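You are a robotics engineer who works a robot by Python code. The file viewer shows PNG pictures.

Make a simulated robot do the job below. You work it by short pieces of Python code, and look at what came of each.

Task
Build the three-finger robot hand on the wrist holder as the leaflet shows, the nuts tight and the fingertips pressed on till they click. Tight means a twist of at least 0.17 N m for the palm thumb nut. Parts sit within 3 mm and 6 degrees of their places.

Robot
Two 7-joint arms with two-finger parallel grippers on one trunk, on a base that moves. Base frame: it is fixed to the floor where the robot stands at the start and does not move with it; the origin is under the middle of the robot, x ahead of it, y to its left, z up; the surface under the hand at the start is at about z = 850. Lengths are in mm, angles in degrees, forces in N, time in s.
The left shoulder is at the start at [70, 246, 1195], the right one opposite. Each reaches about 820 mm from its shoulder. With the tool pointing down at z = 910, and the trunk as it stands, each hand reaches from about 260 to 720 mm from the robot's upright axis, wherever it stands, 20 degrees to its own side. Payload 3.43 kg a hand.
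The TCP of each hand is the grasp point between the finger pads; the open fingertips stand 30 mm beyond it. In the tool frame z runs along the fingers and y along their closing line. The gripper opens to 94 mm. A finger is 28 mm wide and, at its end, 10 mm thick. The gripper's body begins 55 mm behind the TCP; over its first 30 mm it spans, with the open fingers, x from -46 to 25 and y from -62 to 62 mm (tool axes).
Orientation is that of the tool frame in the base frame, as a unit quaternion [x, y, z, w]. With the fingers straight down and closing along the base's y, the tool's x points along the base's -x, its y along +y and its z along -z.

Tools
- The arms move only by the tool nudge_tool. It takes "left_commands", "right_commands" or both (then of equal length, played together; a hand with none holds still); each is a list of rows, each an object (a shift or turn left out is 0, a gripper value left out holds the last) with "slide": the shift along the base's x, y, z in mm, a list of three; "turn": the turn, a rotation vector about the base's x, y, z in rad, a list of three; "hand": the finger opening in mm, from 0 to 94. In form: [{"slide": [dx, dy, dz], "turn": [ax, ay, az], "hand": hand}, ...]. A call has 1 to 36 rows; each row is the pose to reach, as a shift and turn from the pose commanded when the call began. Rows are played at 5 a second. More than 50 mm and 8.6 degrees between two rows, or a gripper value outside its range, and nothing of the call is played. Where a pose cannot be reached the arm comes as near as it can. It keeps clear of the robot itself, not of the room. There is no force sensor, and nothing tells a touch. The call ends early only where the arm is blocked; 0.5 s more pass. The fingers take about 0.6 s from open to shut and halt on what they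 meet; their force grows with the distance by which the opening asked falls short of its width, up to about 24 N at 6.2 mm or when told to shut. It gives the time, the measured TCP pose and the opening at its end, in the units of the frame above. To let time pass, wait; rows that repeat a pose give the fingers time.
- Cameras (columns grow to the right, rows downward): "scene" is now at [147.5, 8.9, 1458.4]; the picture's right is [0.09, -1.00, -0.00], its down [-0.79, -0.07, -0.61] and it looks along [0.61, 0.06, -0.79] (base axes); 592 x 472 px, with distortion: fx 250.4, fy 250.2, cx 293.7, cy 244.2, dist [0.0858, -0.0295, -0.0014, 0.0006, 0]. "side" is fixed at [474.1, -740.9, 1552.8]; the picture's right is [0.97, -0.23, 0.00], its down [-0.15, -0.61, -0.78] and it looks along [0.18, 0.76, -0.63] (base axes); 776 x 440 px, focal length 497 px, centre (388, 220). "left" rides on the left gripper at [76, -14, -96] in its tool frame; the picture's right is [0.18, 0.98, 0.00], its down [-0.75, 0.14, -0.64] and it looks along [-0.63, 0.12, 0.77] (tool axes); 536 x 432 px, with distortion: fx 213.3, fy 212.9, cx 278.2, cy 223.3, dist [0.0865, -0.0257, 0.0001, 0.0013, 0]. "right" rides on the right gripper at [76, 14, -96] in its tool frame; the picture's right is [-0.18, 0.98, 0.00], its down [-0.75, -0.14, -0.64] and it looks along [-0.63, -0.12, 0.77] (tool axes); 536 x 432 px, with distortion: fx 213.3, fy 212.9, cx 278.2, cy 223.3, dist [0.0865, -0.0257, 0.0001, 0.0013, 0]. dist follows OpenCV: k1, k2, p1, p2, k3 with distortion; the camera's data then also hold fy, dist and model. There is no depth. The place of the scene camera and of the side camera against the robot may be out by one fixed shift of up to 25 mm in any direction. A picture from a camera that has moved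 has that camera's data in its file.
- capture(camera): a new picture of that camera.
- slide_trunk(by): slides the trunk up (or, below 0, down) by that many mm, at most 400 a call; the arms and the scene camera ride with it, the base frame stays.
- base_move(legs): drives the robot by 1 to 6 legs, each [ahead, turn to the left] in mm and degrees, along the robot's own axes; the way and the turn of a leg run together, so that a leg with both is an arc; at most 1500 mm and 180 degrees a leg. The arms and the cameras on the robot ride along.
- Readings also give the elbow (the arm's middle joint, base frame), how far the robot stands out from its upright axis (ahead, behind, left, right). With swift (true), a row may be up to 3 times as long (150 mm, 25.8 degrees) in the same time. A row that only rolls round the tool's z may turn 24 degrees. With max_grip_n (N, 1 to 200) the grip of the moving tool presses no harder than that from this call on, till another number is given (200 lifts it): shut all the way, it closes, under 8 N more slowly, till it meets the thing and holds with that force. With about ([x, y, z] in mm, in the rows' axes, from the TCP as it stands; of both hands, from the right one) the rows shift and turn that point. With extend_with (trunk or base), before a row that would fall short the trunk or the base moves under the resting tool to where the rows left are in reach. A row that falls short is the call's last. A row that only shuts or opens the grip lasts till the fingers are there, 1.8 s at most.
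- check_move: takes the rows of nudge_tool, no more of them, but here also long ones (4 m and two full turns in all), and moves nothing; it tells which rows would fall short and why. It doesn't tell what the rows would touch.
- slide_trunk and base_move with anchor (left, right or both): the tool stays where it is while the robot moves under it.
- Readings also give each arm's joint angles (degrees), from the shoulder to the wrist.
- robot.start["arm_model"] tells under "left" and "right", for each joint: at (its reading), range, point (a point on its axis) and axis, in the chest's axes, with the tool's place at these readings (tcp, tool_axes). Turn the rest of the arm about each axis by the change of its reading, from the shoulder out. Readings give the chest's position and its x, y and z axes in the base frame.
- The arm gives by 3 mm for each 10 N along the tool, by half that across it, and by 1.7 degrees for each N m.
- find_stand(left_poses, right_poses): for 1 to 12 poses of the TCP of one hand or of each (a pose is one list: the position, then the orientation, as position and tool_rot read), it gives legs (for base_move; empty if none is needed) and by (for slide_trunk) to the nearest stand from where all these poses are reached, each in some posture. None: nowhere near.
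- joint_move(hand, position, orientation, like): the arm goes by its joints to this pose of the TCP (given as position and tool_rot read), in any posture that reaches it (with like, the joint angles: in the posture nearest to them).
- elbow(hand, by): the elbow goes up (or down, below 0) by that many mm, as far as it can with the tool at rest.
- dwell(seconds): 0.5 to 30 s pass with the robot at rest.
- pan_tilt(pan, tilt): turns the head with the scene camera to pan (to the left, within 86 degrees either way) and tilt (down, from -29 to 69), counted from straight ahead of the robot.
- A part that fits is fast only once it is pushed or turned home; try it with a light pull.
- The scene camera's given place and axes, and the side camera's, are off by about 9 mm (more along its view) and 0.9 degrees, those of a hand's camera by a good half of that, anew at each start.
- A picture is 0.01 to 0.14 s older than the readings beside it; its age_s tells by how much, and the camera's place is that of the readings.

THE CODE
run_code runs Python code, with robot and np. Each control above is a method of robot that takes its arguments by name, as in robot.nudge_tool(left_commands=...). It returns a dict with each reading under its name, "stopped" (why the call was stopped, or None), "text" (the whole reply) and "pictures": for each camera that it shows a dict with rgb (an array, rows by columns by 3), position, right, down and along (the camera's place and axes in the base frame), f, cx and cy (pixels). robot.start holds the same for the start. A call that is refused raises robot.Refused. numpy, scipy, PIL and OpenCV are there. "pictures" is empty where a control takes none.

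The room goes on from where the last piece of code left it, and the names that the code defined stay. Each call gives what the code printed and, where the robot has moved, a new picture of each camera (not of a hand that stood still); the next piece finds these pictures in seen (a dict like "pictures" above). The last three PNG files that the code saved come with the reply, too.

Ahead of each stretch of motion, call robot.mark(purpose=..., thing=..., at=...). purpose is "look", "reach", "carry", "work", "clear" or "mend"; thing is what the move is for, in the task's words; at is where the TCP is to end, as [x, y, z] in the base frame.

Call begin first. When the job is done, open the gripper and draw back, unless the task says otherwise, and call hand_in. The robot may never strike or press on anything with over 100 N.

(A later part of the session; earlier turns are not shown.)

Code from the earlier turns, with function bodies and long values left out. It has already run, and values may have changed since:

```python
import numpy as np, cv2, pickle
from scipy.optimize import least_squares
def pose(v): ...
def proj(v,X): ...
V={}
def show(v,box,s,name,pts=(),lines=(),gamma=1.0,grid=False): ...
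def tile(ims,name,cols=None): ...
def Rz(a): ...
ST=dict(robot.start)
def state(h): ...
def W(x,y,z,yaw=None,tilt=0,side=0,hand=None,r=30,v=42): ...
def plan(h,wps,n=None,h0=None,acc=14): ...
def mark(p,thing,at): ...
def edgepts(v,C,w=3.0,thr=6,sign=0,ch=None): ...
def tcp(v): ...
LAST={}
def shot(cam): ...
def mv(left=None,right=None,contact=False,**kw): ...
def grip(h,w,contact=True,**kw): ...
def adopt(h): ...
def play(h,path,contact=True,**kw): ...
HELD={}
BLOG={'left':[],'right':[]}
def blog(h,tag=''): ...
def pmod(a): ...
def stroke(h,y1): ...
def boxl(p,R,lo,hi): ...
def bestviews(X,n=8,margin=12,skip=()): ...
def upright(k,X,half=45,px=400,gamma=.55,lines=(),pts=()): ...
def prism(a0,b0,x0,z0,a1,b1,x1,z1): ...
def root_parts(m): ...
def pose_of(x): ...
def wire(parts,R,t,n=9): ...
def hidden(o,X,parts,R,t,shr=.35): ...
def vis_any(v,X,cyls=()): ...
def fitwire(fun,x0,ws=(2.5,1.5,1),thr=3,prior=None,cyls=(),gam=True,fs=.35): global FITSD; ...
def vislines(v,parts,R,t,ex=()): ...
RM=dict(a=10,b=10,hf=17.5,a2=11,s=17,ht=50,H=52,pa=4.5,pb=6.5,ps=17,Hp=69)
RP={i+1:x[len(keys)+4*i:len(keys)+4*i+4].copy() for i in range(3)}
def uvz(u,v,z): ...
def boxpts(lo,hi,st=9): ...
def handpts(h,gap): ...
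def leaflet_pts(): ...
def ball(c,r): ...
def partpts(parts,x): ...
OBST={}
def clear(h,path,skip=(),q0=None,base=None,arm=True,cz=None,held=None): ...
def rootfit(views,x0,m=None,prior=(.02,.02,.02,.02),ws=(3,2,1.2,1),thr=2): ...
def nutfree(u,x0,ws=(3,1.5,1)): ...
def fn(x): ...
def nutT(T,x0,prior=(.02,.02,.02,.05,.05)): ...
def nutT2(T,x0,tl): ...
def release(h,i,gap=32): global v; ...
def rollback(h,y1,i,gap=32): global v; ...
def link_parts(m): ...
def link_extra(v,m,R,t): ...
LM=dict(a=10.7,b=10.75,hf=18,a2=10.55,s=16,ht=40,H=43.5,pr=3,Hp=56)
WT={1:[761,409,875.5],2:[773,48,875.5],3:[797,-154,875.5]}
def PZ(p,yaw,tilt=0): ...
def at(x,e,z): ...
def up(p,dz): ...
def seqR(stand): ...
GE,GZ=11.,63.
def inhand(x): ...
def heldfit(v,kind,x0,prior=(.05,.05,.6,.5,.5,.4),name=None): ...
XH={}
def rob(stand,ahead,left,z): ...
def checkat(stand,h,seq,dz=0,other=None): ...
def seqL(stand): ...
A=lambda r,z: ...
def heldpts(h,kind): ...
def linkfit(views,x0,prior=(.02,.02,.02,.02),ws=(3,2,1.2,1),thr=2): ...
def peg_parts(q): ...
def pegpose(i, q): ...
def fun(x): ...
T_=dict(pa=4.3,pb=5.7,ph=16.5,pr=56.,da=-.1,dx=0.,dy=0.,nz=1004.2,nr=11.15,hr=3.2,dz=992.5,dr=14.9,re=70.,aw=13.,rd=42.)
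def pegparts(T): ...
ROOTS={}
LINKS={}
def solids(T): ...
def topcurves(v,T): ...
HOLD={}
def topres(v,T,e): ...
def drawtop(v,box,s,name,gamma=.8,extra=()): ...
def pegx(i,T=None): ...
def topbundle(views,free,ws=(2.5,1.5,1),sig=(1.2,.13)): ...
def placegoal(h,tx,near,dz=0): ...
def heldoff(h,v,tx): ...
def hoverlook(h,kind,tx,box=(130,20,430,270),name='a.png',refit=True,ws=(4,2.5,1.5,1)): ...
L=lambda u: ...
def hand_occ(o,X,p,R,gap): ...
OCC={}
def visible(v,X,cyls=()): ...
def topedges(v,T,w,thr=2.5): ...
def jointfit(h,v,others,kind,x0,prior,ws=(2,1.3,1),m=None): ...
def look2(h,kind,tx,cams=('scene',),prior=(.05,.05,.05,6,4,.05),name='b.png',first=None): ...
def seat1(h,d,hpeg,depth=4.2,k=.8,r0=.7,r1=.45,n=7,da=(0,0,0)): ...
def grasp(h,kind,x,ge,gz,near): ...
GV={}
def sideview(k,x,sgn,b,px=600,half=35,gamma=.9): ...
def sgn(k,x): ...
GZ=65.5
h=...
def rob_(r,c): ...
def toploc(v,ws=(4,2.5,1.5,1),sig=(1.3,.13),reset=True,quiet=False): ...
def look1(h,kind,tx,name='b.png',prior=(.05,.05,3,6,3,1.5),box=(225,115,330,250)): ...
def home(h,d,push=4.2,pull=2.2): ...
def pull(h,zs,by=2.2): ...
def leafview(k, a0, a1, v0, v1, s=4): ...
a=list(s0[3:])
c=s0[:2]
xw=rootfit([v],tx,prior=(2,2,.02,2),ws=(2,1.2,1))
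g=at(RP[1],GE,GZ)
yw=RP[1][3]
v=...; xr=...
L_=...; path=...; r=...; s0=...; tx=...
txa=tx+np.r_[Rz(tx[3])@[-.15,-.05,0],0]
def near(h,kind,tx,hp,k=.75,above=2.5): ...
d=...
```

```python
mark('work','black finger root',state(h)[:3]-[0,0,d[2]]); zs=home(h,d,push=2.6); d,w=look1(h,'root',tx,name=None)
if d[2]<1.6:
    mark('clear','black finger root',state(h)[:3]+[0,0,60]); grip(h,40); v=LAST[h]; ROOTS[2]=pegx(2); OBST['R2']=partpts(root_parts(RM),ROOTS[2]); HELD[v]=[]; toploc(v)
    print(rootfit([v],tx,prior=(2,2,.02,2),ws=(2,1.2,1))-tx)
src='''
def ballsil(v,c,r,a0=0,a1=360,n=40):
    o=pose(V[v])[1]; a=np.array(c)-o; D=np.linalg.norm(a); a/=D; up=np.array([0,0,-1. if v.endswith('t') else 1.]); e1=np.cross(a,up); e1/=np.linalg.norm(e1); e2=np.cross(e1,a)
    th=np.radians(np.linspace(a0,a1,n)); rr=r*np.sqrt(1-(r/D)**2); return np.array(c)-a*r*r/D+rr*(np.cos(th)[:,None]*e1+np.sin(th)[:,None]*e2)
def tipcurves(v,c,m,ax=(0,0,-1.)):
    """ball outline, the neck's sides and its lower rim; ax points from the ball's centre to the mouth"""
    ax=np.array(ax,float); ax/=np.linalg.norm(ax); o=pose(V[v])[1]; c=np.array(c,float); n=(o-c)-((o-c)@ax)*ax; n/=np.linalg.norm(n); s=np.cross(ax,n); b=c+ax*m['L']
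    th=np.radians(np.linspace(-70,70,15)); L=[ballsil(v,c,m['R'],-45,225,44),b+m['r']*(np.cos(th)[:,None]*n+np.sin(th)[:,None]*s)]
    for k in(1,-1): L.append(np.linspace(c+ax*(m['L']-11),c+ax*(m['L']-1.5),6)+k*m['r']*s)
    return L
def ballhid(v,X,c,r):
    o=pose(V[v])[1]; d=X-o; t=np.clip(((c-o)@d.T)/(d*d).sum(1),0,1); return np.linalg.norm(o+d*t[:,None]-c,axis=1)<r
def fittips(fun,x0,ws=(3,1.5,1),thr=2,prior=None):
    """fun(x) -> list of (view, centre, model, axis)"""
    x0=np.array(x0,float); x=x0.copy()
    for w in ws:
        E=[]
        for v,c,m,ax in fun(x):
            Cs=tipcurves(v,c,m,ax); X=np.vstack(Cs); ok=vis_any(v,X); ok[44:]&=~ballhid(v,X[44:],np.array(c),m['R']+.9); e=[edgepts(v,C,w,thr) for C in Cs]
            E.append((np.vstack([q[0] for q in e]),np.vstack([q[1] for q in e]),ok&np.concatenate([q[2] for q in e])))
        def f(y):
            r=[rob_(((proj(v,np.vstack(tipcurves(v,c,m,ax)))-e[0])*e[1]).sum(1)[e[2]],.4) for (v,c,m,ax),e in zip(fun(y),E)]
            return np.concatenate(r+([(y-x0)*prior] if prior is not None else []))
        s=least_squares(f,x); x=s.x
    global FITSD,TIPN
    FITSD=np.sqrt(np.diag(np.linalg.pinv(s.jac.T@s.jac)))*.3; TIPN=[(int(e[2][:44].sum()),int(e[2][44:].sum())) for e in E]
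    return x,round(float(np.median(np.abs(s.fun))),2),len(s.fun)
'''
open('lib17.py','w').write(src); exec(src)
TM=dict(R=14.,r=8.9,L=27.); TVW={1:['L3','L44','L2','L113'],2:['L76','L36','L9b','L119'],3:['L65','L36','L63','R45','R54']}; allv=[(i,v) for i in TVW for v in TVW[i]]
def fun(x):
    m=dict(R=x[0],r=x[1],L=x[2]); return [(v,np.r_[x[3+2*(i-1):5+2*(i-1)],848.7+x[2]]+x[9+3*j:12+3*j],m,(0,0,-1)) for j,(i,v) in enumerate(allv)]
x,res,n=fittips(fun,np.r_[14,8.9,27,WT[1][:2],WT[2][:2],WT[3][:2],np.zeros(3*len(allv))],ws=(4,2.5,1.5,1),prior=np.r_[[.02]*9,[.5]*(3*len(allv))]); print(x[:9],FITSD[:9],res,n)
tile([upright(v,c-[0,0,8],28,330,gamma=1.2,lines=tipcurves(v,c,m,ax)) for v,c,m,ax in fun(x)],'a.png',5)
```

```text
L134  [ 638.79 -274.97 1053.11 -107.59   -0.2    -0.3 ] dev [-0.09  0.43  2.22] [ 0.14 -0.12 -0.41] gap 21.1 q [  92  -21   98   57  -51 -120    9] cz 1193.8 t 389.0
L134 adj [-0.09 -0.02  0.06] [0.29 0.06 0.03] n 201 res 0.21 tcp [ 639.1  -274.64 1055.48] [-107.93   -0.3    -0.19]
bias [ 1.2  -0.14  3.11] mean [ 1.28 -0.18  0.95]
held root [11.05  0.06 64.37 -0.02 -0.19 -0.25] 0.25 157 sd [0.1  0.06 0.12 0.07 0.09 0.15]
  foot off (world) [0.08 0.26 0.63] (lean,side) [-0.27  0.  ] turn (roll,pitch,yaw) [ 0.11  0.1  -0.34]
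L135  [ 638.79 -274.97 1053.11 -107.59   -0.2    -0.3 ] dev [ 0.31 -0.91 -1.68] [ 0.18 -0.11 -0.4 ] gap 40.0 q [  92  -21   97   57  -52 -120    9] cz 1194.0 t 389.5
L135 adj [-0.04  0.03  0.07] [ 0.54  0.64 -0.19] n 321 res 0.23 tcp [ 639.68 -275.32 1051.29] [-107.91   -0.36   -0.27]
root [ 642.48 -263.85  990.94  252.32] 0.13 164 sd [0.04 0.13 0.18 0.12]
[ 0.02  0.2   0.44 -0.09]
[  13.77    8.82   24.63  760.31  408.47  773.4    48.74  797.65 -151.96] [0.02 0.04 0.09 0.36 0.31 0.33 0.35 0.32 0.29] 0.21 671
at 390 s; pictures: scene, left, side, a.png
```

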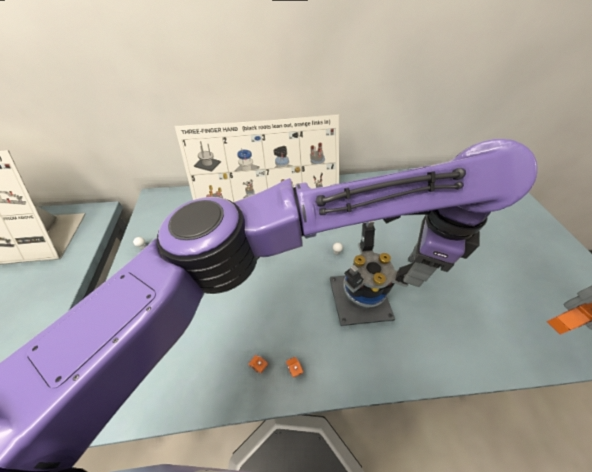

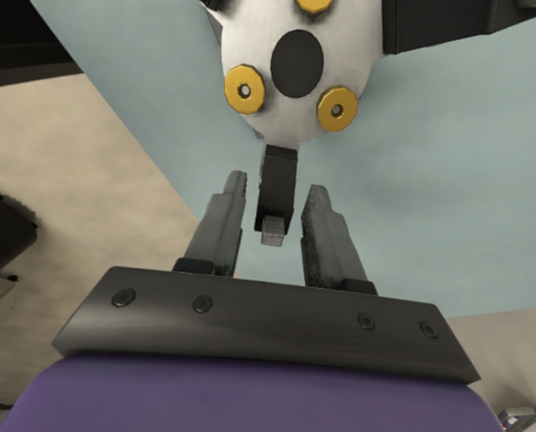

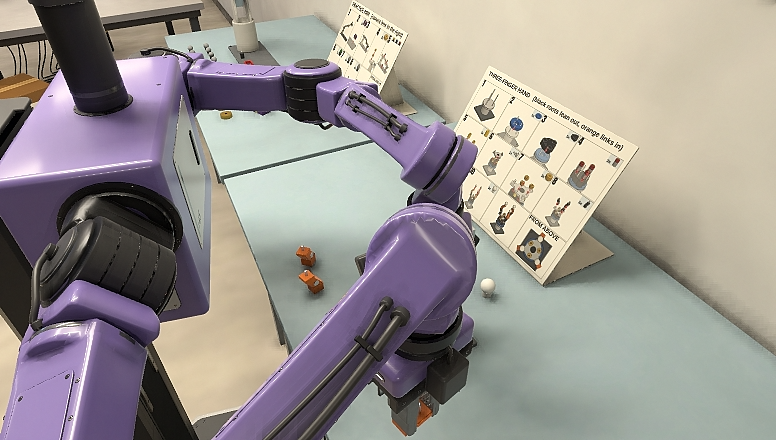

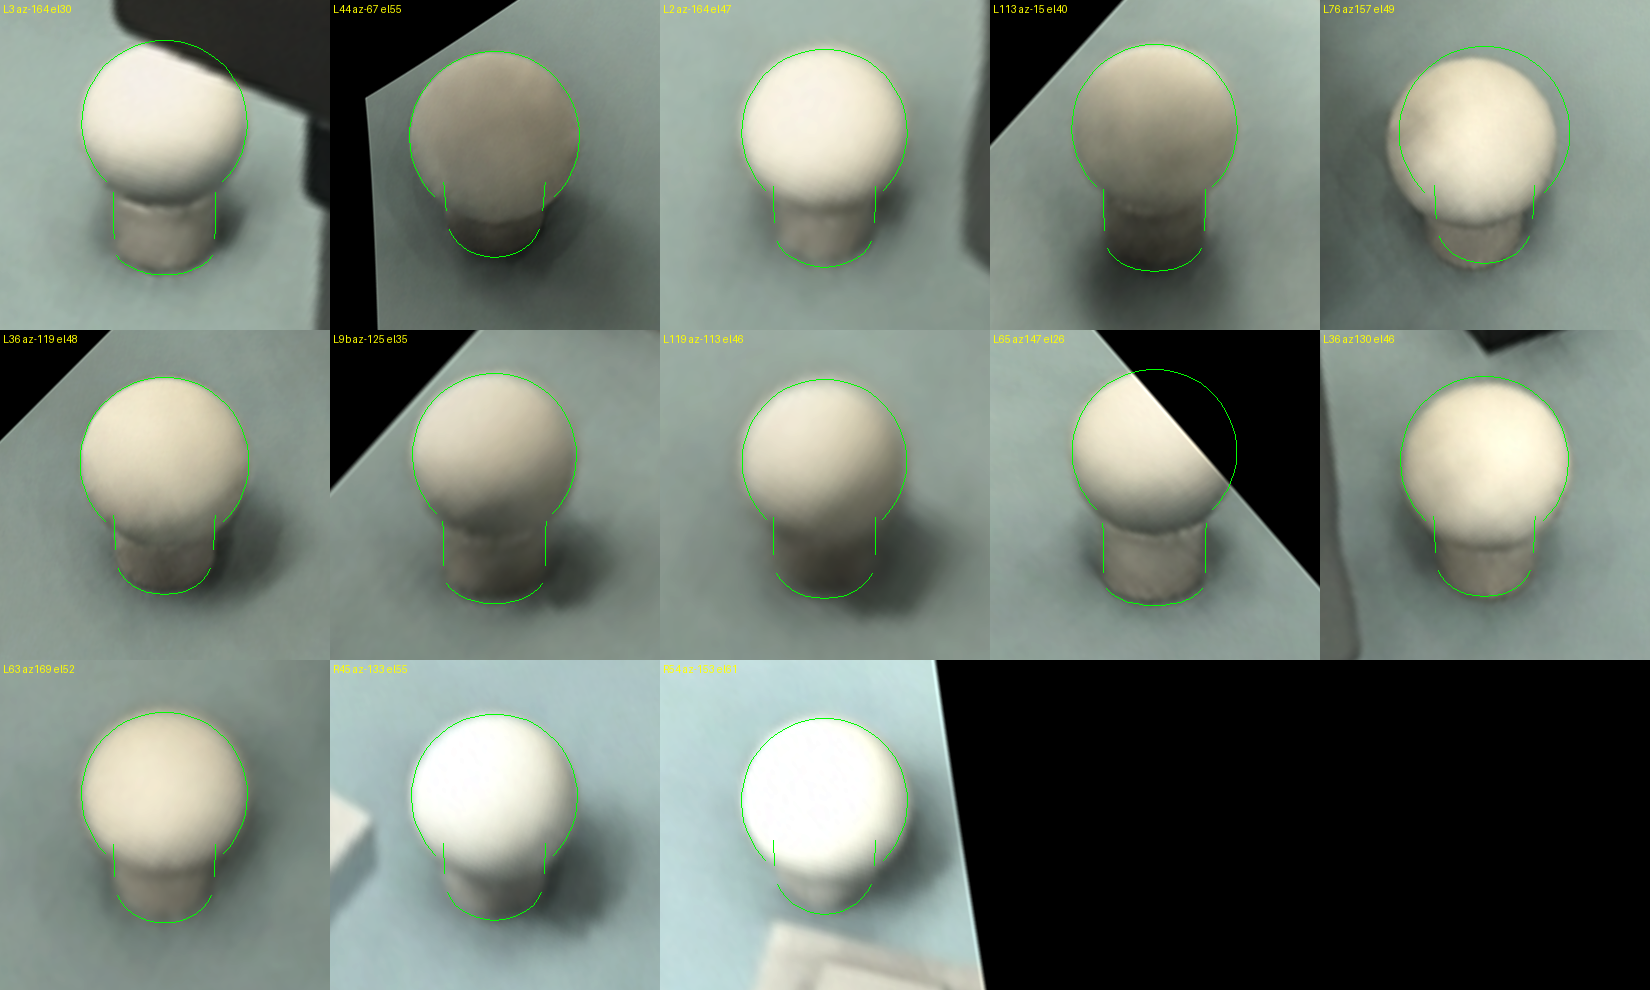

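```python
TM=dict(R=13.85,r=8.8,L=24.7); WT={i+1:np.r_[x[3+2*i:5+2*i],848.7+24.7] for i in range(3)}
for i in ROOTS: ROOTS[i][2]=990.9
def linktarget(xr):
    R,t=pose_of(xr); return np.r_[R@[RM['ps'],0,RM['H']]+t,xr[3]+180,*(xr[4:6] if len(xr)>4 else [])]
HP=RM['Hp']-RM['H']
sL=state('left'); sR=state('right'); g=WT[1]+[0,0,20]
L_=[W(sL[0]+1,sL[1]+2,1118,-106,r=30,v=30),W(700,20,1112,-80,r=120,hand=48),W(g[0],g[1]-10,1000,-50,r=50),W(g[0],g[1],g[2]+32,-47.6,v=20)]
tx=linktarget(ROOTS[1]); q=placegoal('right',tx,-47,HP+15); print(q)
R_=[W(sR[0]+2,sR[1]+30,1135,-60,r=20,v=16),W(q[0]-35,q[1]-70,q[2]+22,-50,r=50,v=30),W(q[0],q[1],q[2]+15,*q[3:],r=10,v=18),W(*q,v=7)]
n=max(len(plan('left',L_)),len(plan('right',R_))); pl=plan('left',L_,n); pr_=plan('right',R_,n); print(n,np.linalg.norm(pl[:,:2]-pr_[:,:2],axis=1).round())
clear('left',pl[2:]); clear('right',pr_,held=heldpts('right','link'))
r=mv(left=L_,right=R_,check=True)
```

```text
[ 619.06 -166.11 1138.69  -47.58    0.07    0.01]
24 [215. 209. 212. 241. 267. 289. 309. 330. 350. 370. 390. 409. 428. 447. 467. 490. 514. 539. 566. 584. 588. 589. 591. 592.]
{'table': (47.2, 21), 'w1': (19.0, 21), 'R1': (30.5, 3), 'R0': (45.0, 2), 'R2': (26.4, 0)}
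q end [  74.   58.  101.   63.  -65. -102.  -13.    0.] max ik err 0.0
{'R1': (16.1, 23), 'R2': (55.2, 12)}
q end [117.  38.  84. 111.  76. 113. -95.   0.] max ik err 0.0
24 rows; every row is in reach
at 390 s; pictures: scene, side
```

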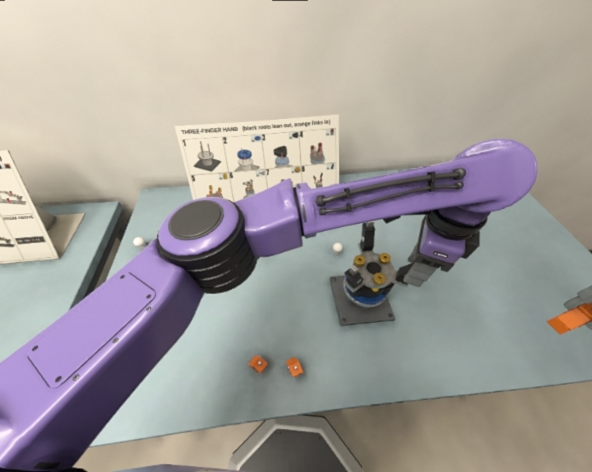

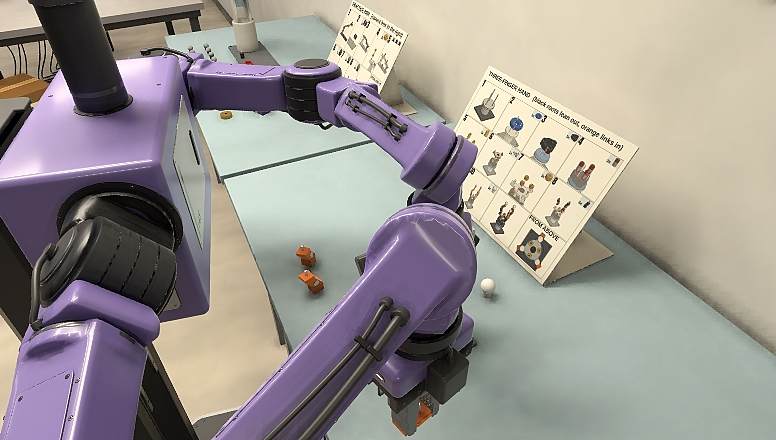

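```python
mark('carry','orange link',q[:3]-[0,0,HP+15]); mv(left=L_,right=R_); h='right'; BLOG[h].clear()
def rootnow(v,i,held=None,prior=(2,2,4,.7,.7,.7)):
    """the root's pose in its play, from view v"""
    parts=root_parts(RM); o=pose(V[v])[1]; p,R=tcp(v)
    global vis_any
    va=vis_any
    def vis2(u,X,cyls=()):
        ok=va(u,X,cyls)
        if v in HOLD: P_,Ri,ti=HOLD[v]; ok&=~hidden(o,X,P_,R@Ri,p+R@ti,shr=-1.2)
        return ok
    vis_any=vis2
    try: x,res,n=fitwire(lambda x:[(v,parts,*pose_of(x),[])],np.r_[ROOTS[i][:4],0,0],ws=(2,1.2,1),thr=2,prior=np.array(prior))
    finally: vis_any=va
    print('  root',i,x-np.r_[ROOTS[i][:4],0,0],res,n,'top shift',linktarget(x)[:3]-linktarget(ROOTS[i])[:3]); return x
def looklink(h,i,name='b.png',tx=None):
    v=LAST[h]; parts=link_parts(LM); HOLD[v]=(parts,*inhand(XH[h])); HELD[v]=[]; toploc(v); blog(h)
    xf=heldfit(v,'link',XH[h],prior=(.05,.05,3,6,3,1.5)); xr=rootnow(v,i); t2=linktarget(xr); d,w=heldoff(h,v,t2 if tx is None else tx)
    if name: tile([show(v+'t',(225,95,330,240),6,None,gamma=.8,lines=vislines(v+'t',parts,*inhand(XH[h]))),show(v,(225,95,330,240),6,None,gamma=.6,lines=vislines(v,root_parts(RM),*pose_of(xr))),drawtop(v,(130,40,440,270),2,None)],name)
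    return d,w,t2
d,w,t2=looklink(h,1)
tile([show(k,(245,130,310,240),6,None,gamma=.8) for k in(GV[h][0],LAST[h])],'a.png')
```

```text
L136  [761.14 408.81 925.02 -48.03  -0.34  -0.06] dev [ 0.94  0.39 -0.44] [ 0.25  0.31 -0.49] gap 48.3 q [  74   59  101   64  -65 -102  -13] cz 1196.7 t 394.9
R63  [ 619.95 -164.24 1139.    -47.52    0.03   -0.06] dev [1.03 2.15 0.36] [-0.02  0.09  0.07] gap 20.9 q [118  38  82 112  78 111 -94] cz 1196.7 t 394.9
R63 adj [-0.    0.09  0.04] [1.29 0.47 0.9 ] n 79 res 0.23 tcp [ 621.13 -163.76 1139.84] [-47.48  -0.03  -0.13]
bias [1.06 0.98 0.4 ] mean [1.06 0.98 0.4 ]
held link [12.33 -0.31 64.5   0.01  0.06  0.06] 0.27 96 sd [0.1  0.1  0.11 0.06 0.13 0.16]
  root 1 [-0.14 -0.05  0.    0.23 -0.37  0.25] 0.15 45 top shift [ 0.04  0.24 -0.03]
  foot off (world) [ 1.82  2.08 33.74] (lean,side) [-0.23  2.49] turn (roll,pitch,yaw) [ 0.29  0.2  -0.13]
at 395 s; pictures: scene, right, left, side, b.png, a.png
```

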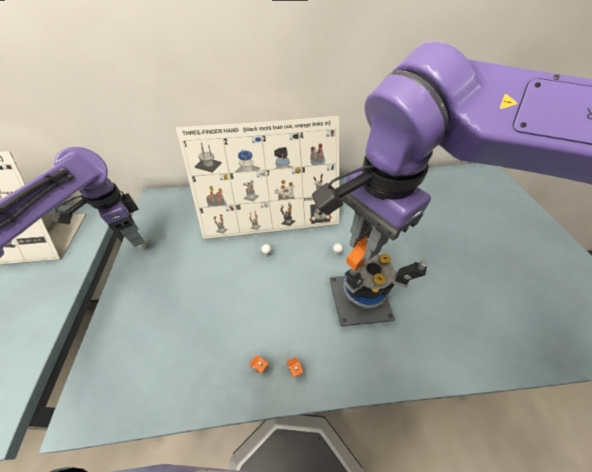

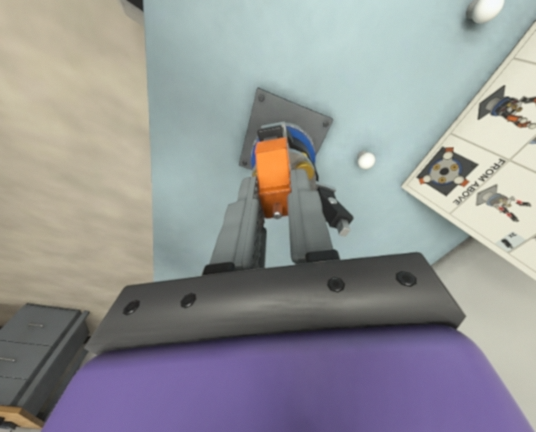

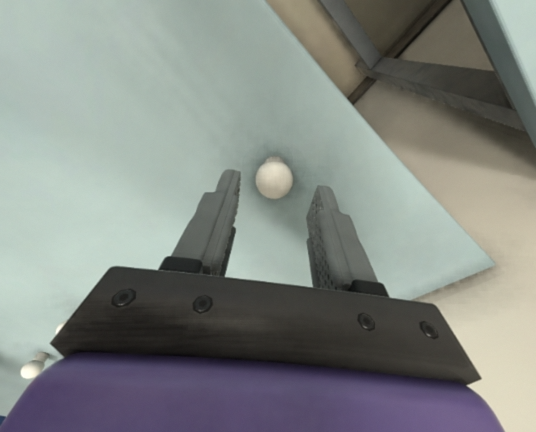

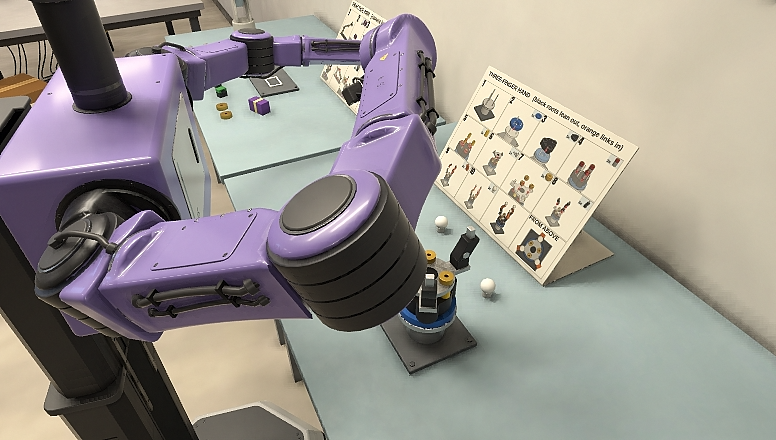

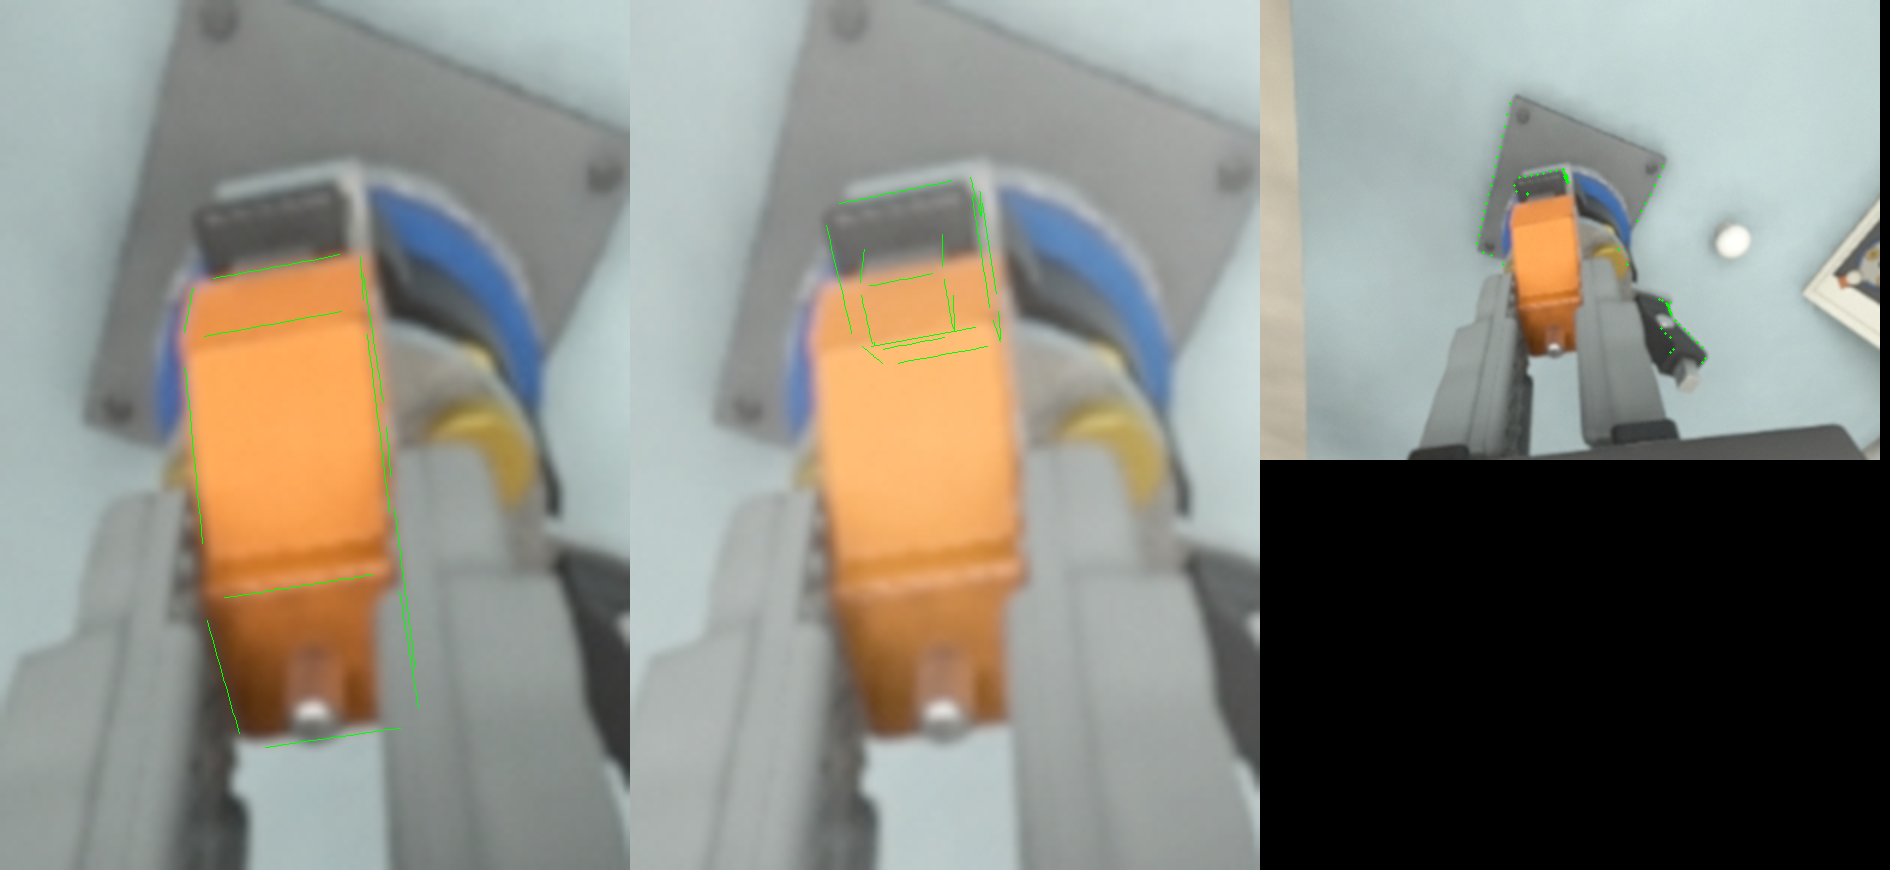

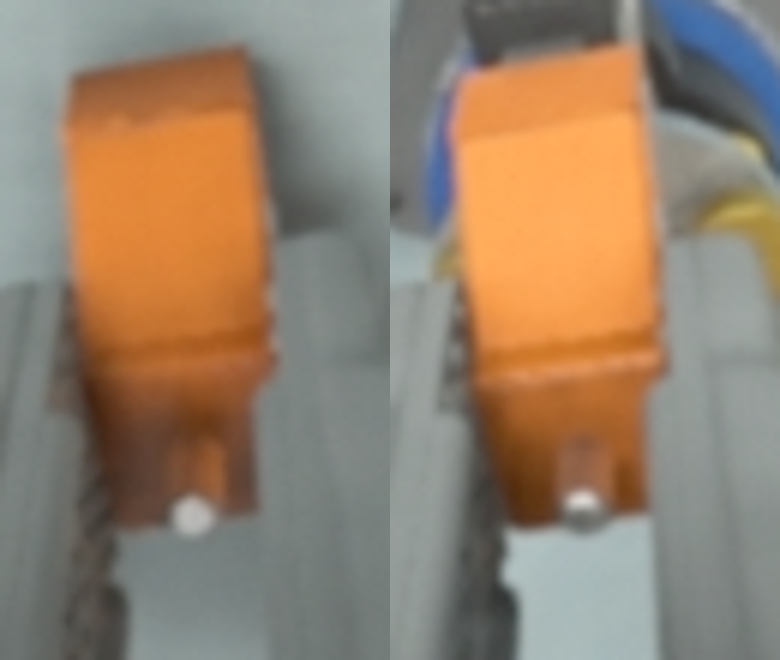

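```python
def root_parts(m,outer=False):
    return [(prism(m['a'],m['b'],0,0,m['a'],m['b'],0,m['hf']),[0,1,2,3,8,9,10,11]),
            (prism(m['a'],m['b'],0,m['hf'],m['a2'],m['b'],m['s'],m['ht']),[8,9,10,11,1,3]+([7] if outer else [])),
            (prism(m['a2'],m['b'],m['s'],m['ht'],m['a2'],m['b'],m['s'],m['H']),[4,5,6]+([] if outer else [7])),
            (prism(m['pa'],m['pb'],m['ps'],m['H'],m['pa'],m['pb'],m['ps'],m['Hp']),[4,5,6,7,8,9,10,11])]
def isouter(o,x): R,t=pose_of(x); return ((o-t)@R)[0]>30
def solids(T,o=None):
    S=[(pegparts(T),*pose_of(pegx(i,T))) for i in range(3) if i not in ROOTS]
    S+=[(root_parts(RM,o is not None and isouter(o,x))[:(3 if i in LINKS else 4)],*pose_of(x)) for i,x in ROOTS.items()]
    S+=[(root_parts(dict(LM,pa=1,pb=1,ps=16,Hp=50),o is not None and isouter(o,x))[:3],*pose_of(x)) for i,x in LINKS.items()]
    return S
s_=open('lib16.py').read(); i0=s_.index('def topcurves'); i1=s_.index('HOLD={}'); exec(s_[i0:i1].replace('in solids(T):','in solids(T,o):'))
RVW=[('L94',RP[2]),('L95',RP[2]),('L113',RP[2]),('L50',RP[2]),('L24',RP[1]),('L128',RP[1]),('L117',RP[1]),('L35',RP[3]),('L56',RP[3]),('L86',RP[3]),('L49',RP[3]),('R47',RP[3]),('R48',RP[3]),('L104',RP[3]),('L119',ROOTS[1]),('L131',ROOTS[0])]
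keys=list(RM); OUT=[isouter(pose(V[v])[1],x_) for v,x_ in RVW]
def fun(x):
    m=dict(zip(keys,x[:len(keys)])); n0=len(keys)
    return [(v,root_parts(m,OUT[j]),*pose_of(x_[:4]+x[n0+4*j:n0+4*j+4]),[]) for j,(v,x_) in enumerate(RVW)]
x0=np.r_[list(dict(RM,ht=46.5).values()),np.zeros(4*len(RVW))]
x,res,n=fitwire(fun,x0,ws=(2.5,1.5,1),thr=2,prior=np.r_[[.1]*len(keys),[.5,.5,.7,1]*len(RVW)])
print(res,n,{k:(round(RM[k],2),round(a,2),round(b,2)) for k,a,b in zip(keys,x.tolist(),FITSD.tolist())}); print(x[len(keys):].reshape(-1,4).round(1).tolist())
RM2=dict(zip(keys,x[:len(keys)].tolist()))
tile([upright(v,t+R@[10,0,42],36,320,lines=vislines(v,parts,R,t)) for v,parts,R,t,ex in fun(x)],'a.png',6)
```

```text
0.23 2254 {'a': (10.67, 10.82, 0.03), 'b': (10.76, 10.71, 0.02), 'hf': (18.0, 18.42, 0.09), 'a2': (10.53, 10.37, 0.04), 's': (16.12, 16.23, 0.06), 'ht': (47.51, 45.97, 0.19), 'H': (50.74, 51.16, 0.1), 'pa': (4.42, 4.47, 0.03), 'pb': (5.79, 5.71, 0.03), 'ps': (16.09, 16.14, 0.05), 'Hp': (68.28, 68.37, 0.09)}
[[0.2, 0.1, 0.0, 0.4], [0.5, 0.1, 0.1, 0.3], [-1.1, -0.2, 0.1, 0.4], [-0.0, -0.1, -1.0, 0.1], [-0.3, 0.2, 0.2, -0.4], [-0.3, 0.5, -0.1, 0.4], [-0.3, 0.2, 1.5, 0.2], [1.3, -0.1, 0.3, -0.2], [-0.1, 0.3, 0.1, 0.6], [0.3, 0.7, -0.1, -0.0], [-0.0, -0.3, -0.5, -0.0], [1.0, -0.4, -0.6, 0.1], [0.6, 0.1, 0.8, -0.2], [-0.2, -0.9, -0.1, -0.0], [0.4, -1.0, 2.5, -0.2], [-0.4, 0.0, 1.0, -0.3]]
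at 395 s; pictures: a.png
```

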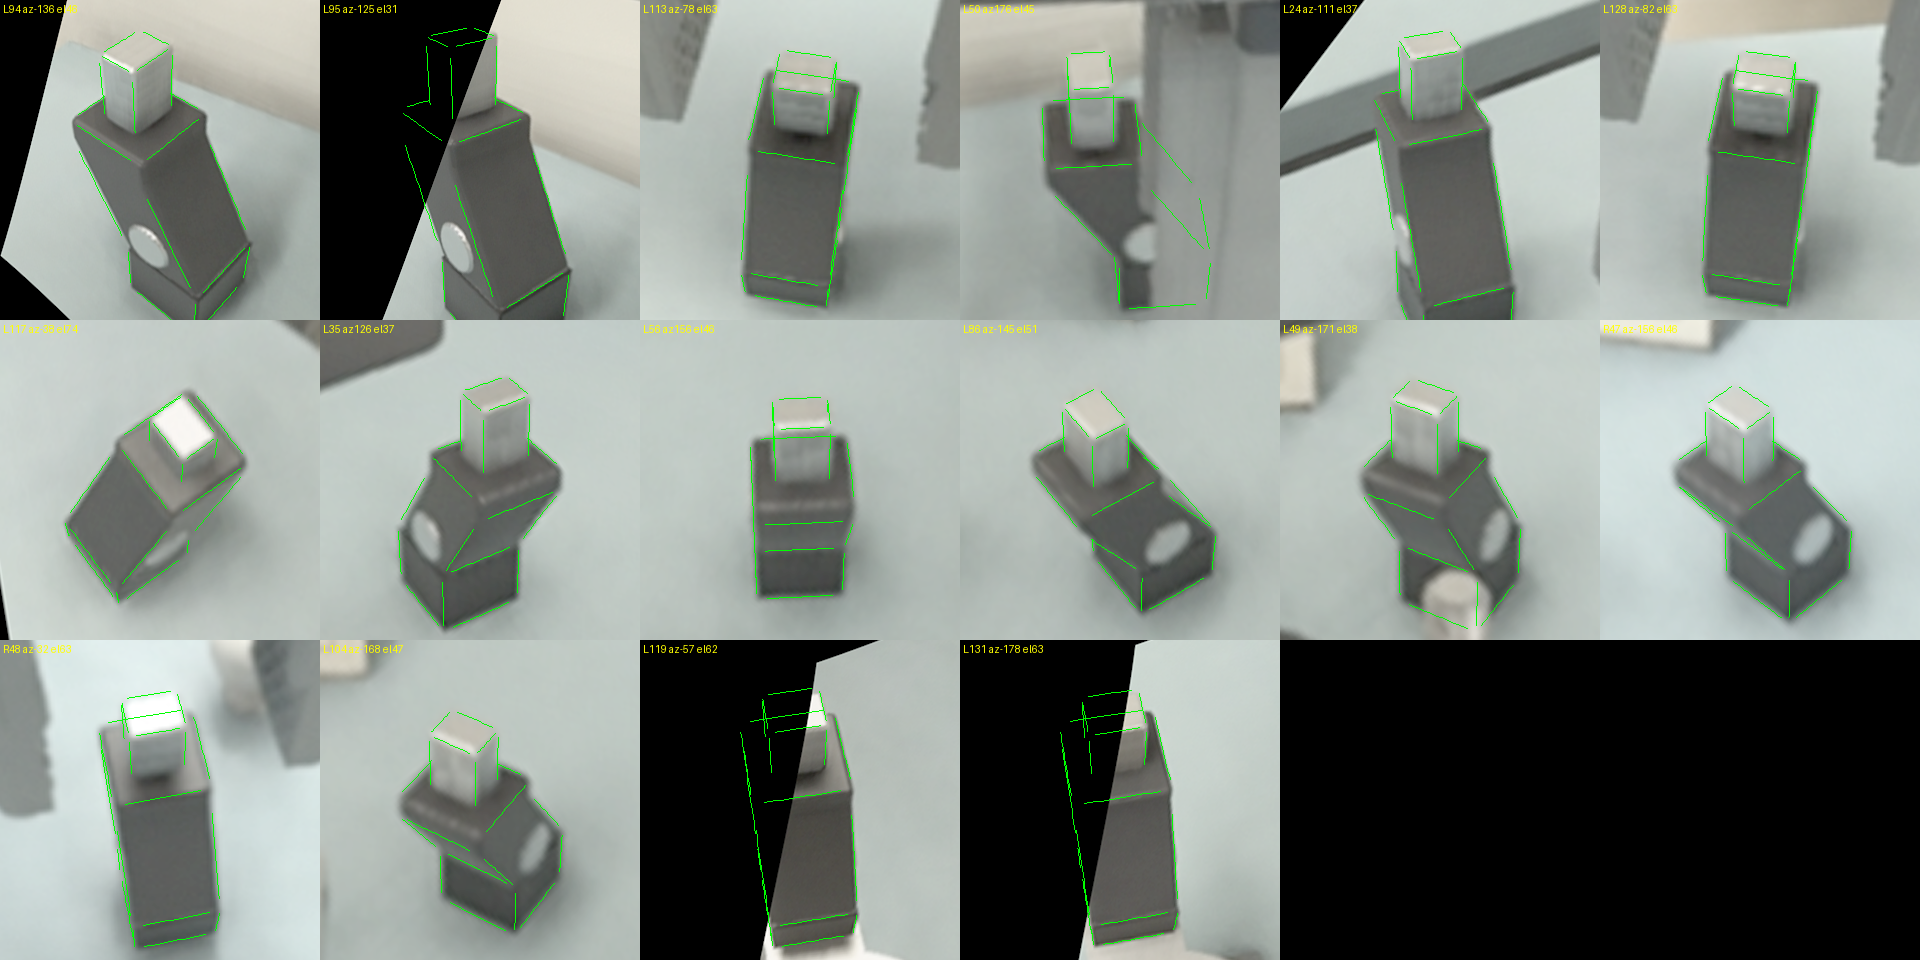

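```python
RM.update(RM2); HP=RM['Hp']-RM['H']
def rootnow(v,i,held=None,prior=(2,2,4,.7,.7,.7)):
    """the root's pose in its play, from view v"""
    o=pose(V[v])[1]; parts=root_parts(RM,isouter(o,ROOTS[i])); p,R=tcp(v)
    global vis_any
    va=vis_any
    def vis2(u,X,cyls=()):
        ok=va(u,X,cyls)
        if v in HOLD: P_,Ri,ti=HOLD[v]; ok&=~hidden(o,X,P_,R@Ri,p+R@ti,shr=-1.2)
        return ok
    vis_any=vis2
    try: x,res,n=fitwire(lambda x:[(v,parts,*pose_of(x),[])],np.r_[ROOTS[i][:4],0,0],ws=(2,1.2,1),thr=2,prior=np.array(prior))
    finally: vis_any=va
    print('  root',i,x-np.r_[ROOTS[i][:4],0,0],res,n,'top shift',linktarget(x)[:3]-linktarget(ROOTS[i])[:3]); return x
h='right'; print(ROOTS, linktarget(ROOTS[1]), XH[h], state(h), HP)
d,w,t2=looklink(h,1)
tx=linktarget(ROOTS[1]); heldoff(h,LAST[h],tx)
```

```text
{1: array([ 621.59, -168.99,  990.9 ,  132.41]), 0: array([ 714.15, -198.63,  990.9 ,   12.41]), 2: array([ 642.47, -264.05,  990.9 ,  252.41])} [ 610.71 -157.07 1042.06  312.41] [12.34 -0.08 64.5   0.01  0.01  0.07] [ 619.95 -164.24 1139.    -47.52    0.03   -0.06] 17.218446355265158
R63 adj [0.01 0.01 0.02] [0.45 1.11 0.28] n 77 res 0.14 tcp [ 620.41 -163.1  1139.25] [-47.49   0.01  -0.06]
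bias [ 0.34  1.64 -0.19] mean [0.7  1.31 0.1 ]
held link [12.33 -0.31 64.5   0.01  0.06  0.06] 0.27 96 sd [0.1  0.1  0.11 0.06 0.13 0.16]
  root 1 [-0.08 -0.04  0.    0.07 -0.1   0.16] 0.11 42 top shift [0.05 0.04 0.01]
  foot off (world) [ 1.22  2.92 32.68] (lean,side) [-1.35  2.77] turn (roll,pitch,yaw) [0.12 0.02 0.02]
  foot off (world) [ 1.27  2.96 32.7 ] (lean,side) [-1.33  2.93] turn (roll,pitch,yaw) [-0.07  0.06  0.09]
at 395 s; pictures: b.png
```

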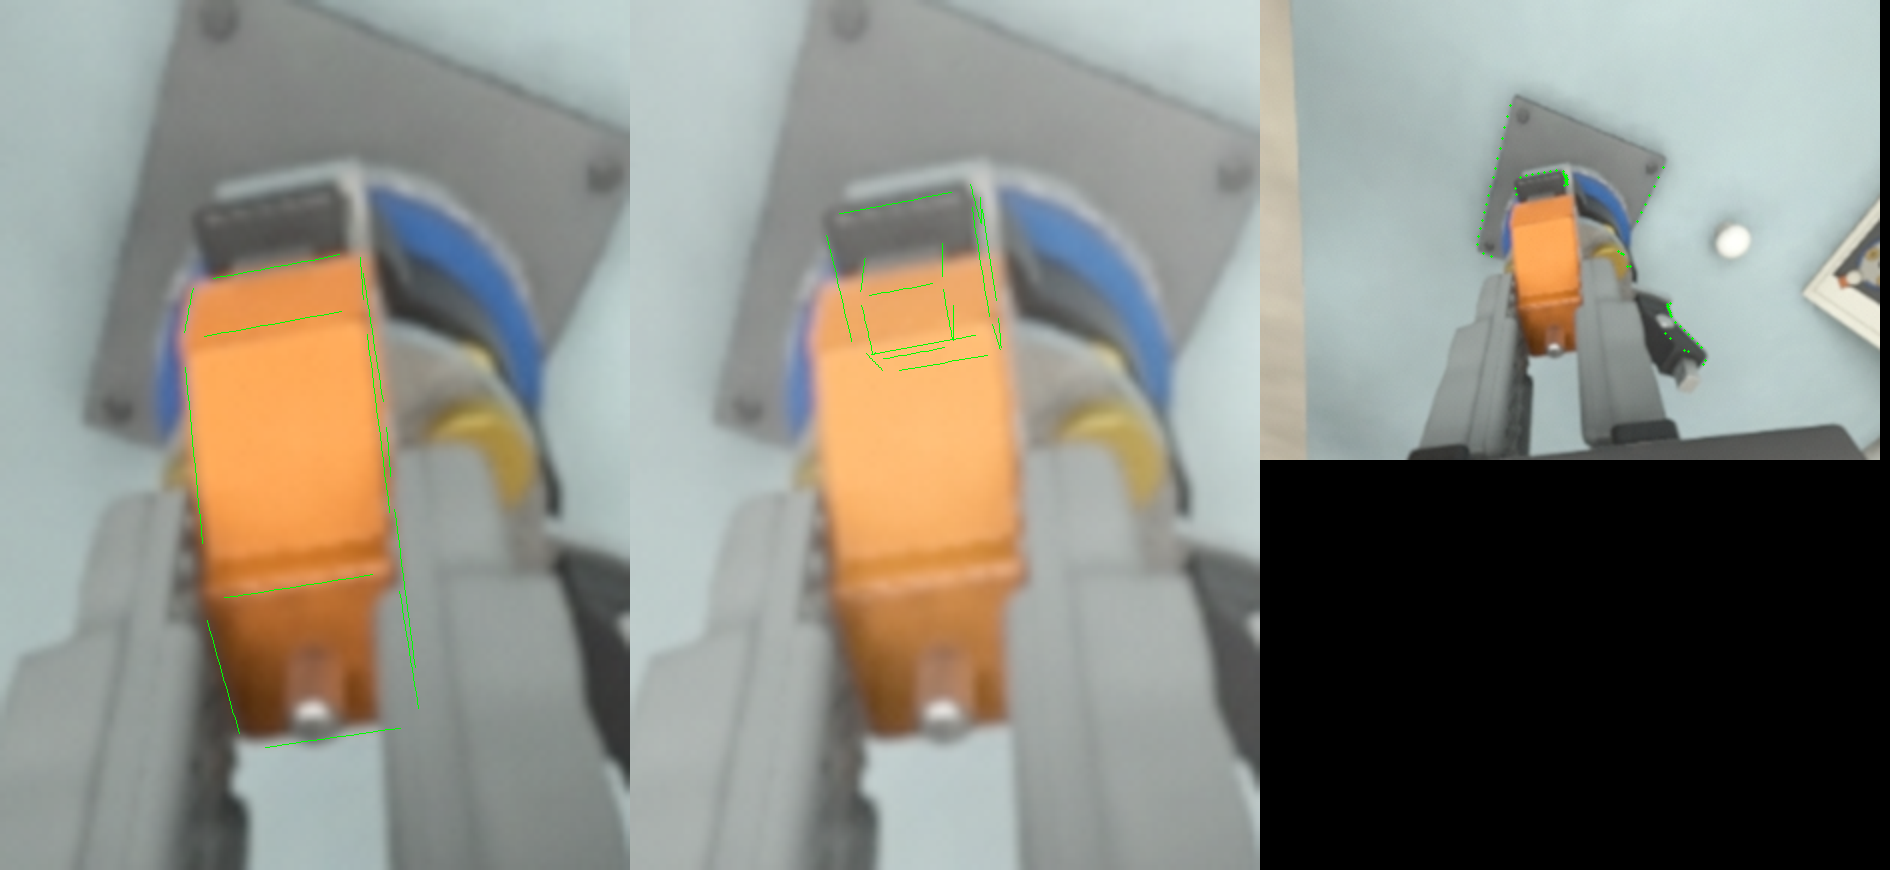

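```python
def nearl(h,i,tx,k=.8,above=2.5):
    adopt(h); s0=state(h); q=placegoal(h,tx,s0[3],HP+above); q[:2]=s0[:2]+k*(q[:2]-s0[:2])
    mv(**{h:[W(*q,v=4.5)]},contact=True); return looklink(h,i)
XH[h][1]=-0.2
mark('carry','orange link',placegoal(h,tx,-47.5))
d,w,t2=nearl(h,1,tx,k=.85)
```

```text
adopted [ 620.41 -163.1  1139.25  -47.49    0.01   -0.06]
R64  [ 619.31 -165.56 1126.29  -47.58    0.07    0.01] dev [-0.06 -1.61  0.31] [ 0.05 -0.05  0.03] gap 20.9 q [117  39  82 113  78 109 -93] cz 1196.7 t 396.0
R64 adj [-0.01  0.04 -0.01] [-0.15  1.    0.84] n 79 res 0.19 tcp [ 619.03 -166.19 1127.42] [-47.56   0.05   0.05]
bias [0.07 1.01 0.94] mean [0.49 1.21 0.38]
held link [12.34 -0.12 64.48  0.02 -0.03  0.09] 0.26 102 sd [0.1  0.09 0.12 0.06 0.12 0.16]
  root 1 [-0.41 -0.05  0.   -0.06 -0.29  0.83] 0.11 43 top shift [0.34 0.22 0.09]
  foot off (world) [-0.42 -0.38 20.76] (lean,side) [-0.13 -0.85] turn (roll,pitch,yaw) [ 0.84 -0.32  0.08]
at 396 s; pictures: scene, right, side, b.png
```

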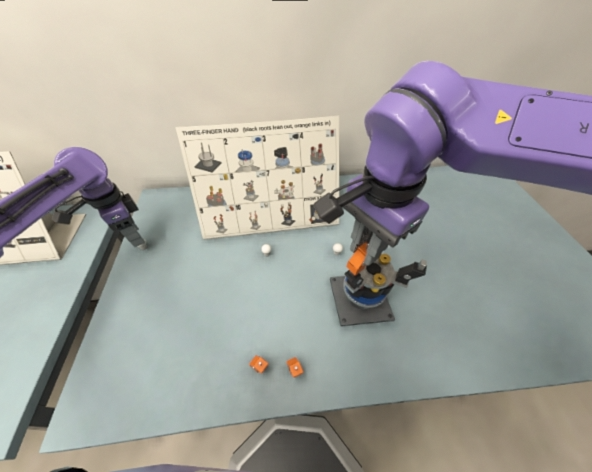

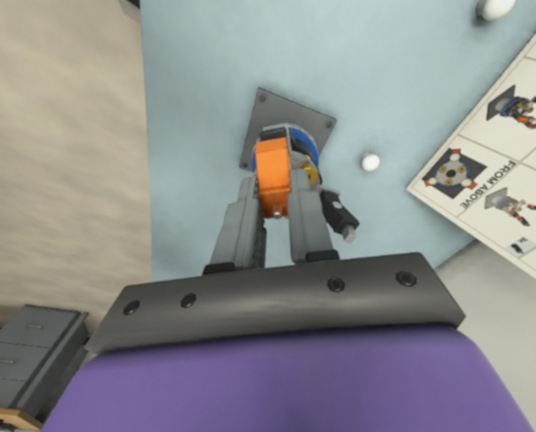

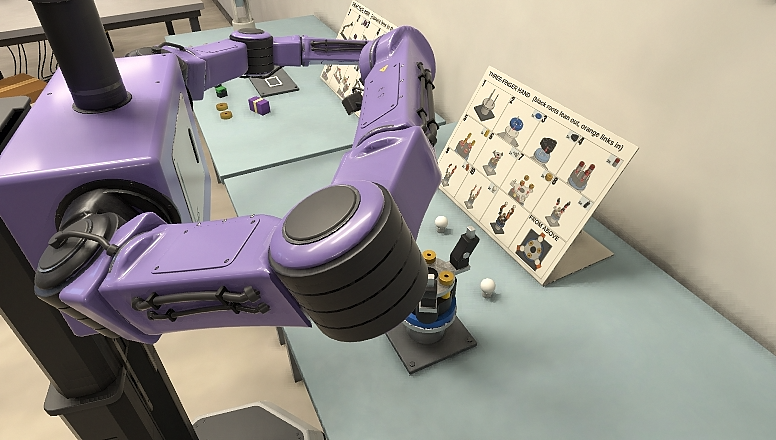

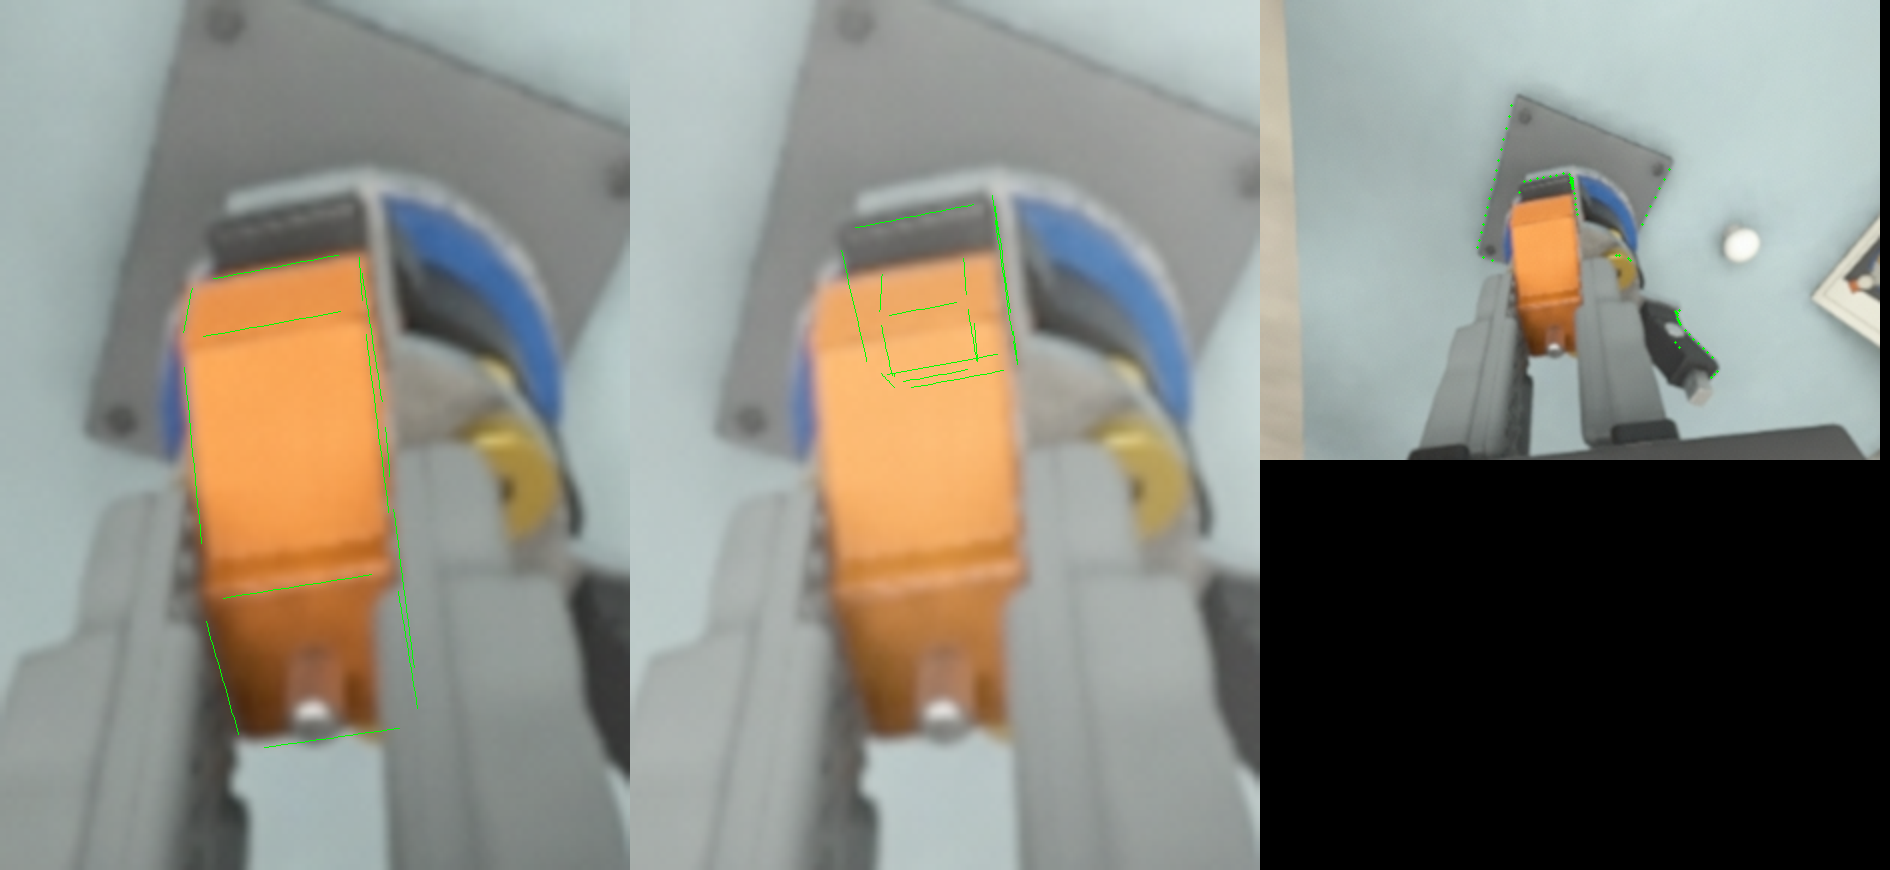

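```python
v=LAST[h]; d0,w0=heldoff(h,v,tx)
def scenecheck(h,i,cam='scene',name='b.png'):
    v=LAST[h]; p,R=tcp(v); Ri,ti=inhand(XH[h]); u=shot(cam); OCC[u]=[(p,R,V[v]['gap'])]; toploc(u,ws=(2,1.5,1),sig=(2,.15))
    o=pose(V[u])[1]; tx=linktarget(ROOTS[i])
    def fn(x):
        Rl=R@Ri; tl=p+R@ti+np.r_[x[:2],0]; return [(u,root_parts(dict(LM,pa=1,pb=1,ps=16,Hp=50),((o-tl)@Rl)[0]>30)[:3],Rl,tl,[])]
    x,res,n=fitwire(fn,np.zeros(2),ws=(1.5,1),thr=2,prior=np.array([.3,.3])); print('scene says link shift',x,'(lean,side)',(np.r_[x,0]@Rz(tx[3]))[:2],res,n,FITSD)
    tile([upright(u,tx[:3]+[0,0,15],50,700,gamma=.6),upright(u,tx[:3]+[0,0,15],50,700,gamma=.6,lines=vislines(u,link_parts(LM),R@Ri,p+R@ti)+vislines(u,root_parts(RM,isouter(o,ROOTS[i])),*pose_of(ROOTS[i])))],name)
    return u
u=scenecheck(h,1)
```

```text
foot off (world) [-0.07 -0.16 20.85] (lean,side) [ 0.07 -0.16] turn (roll,pitch,yaw) [0.03 0.02 0.02]
S18 adj [-0.01  0.01  0.03] [0.71 0.05 0.81] n 350 res 0.23
scene says link shift [ 0.35 -1.26] (lean,side) [ 1.16 -0.59] 0.33 58 [0.29 0.21]
at 396 s; pictures: b.png
```

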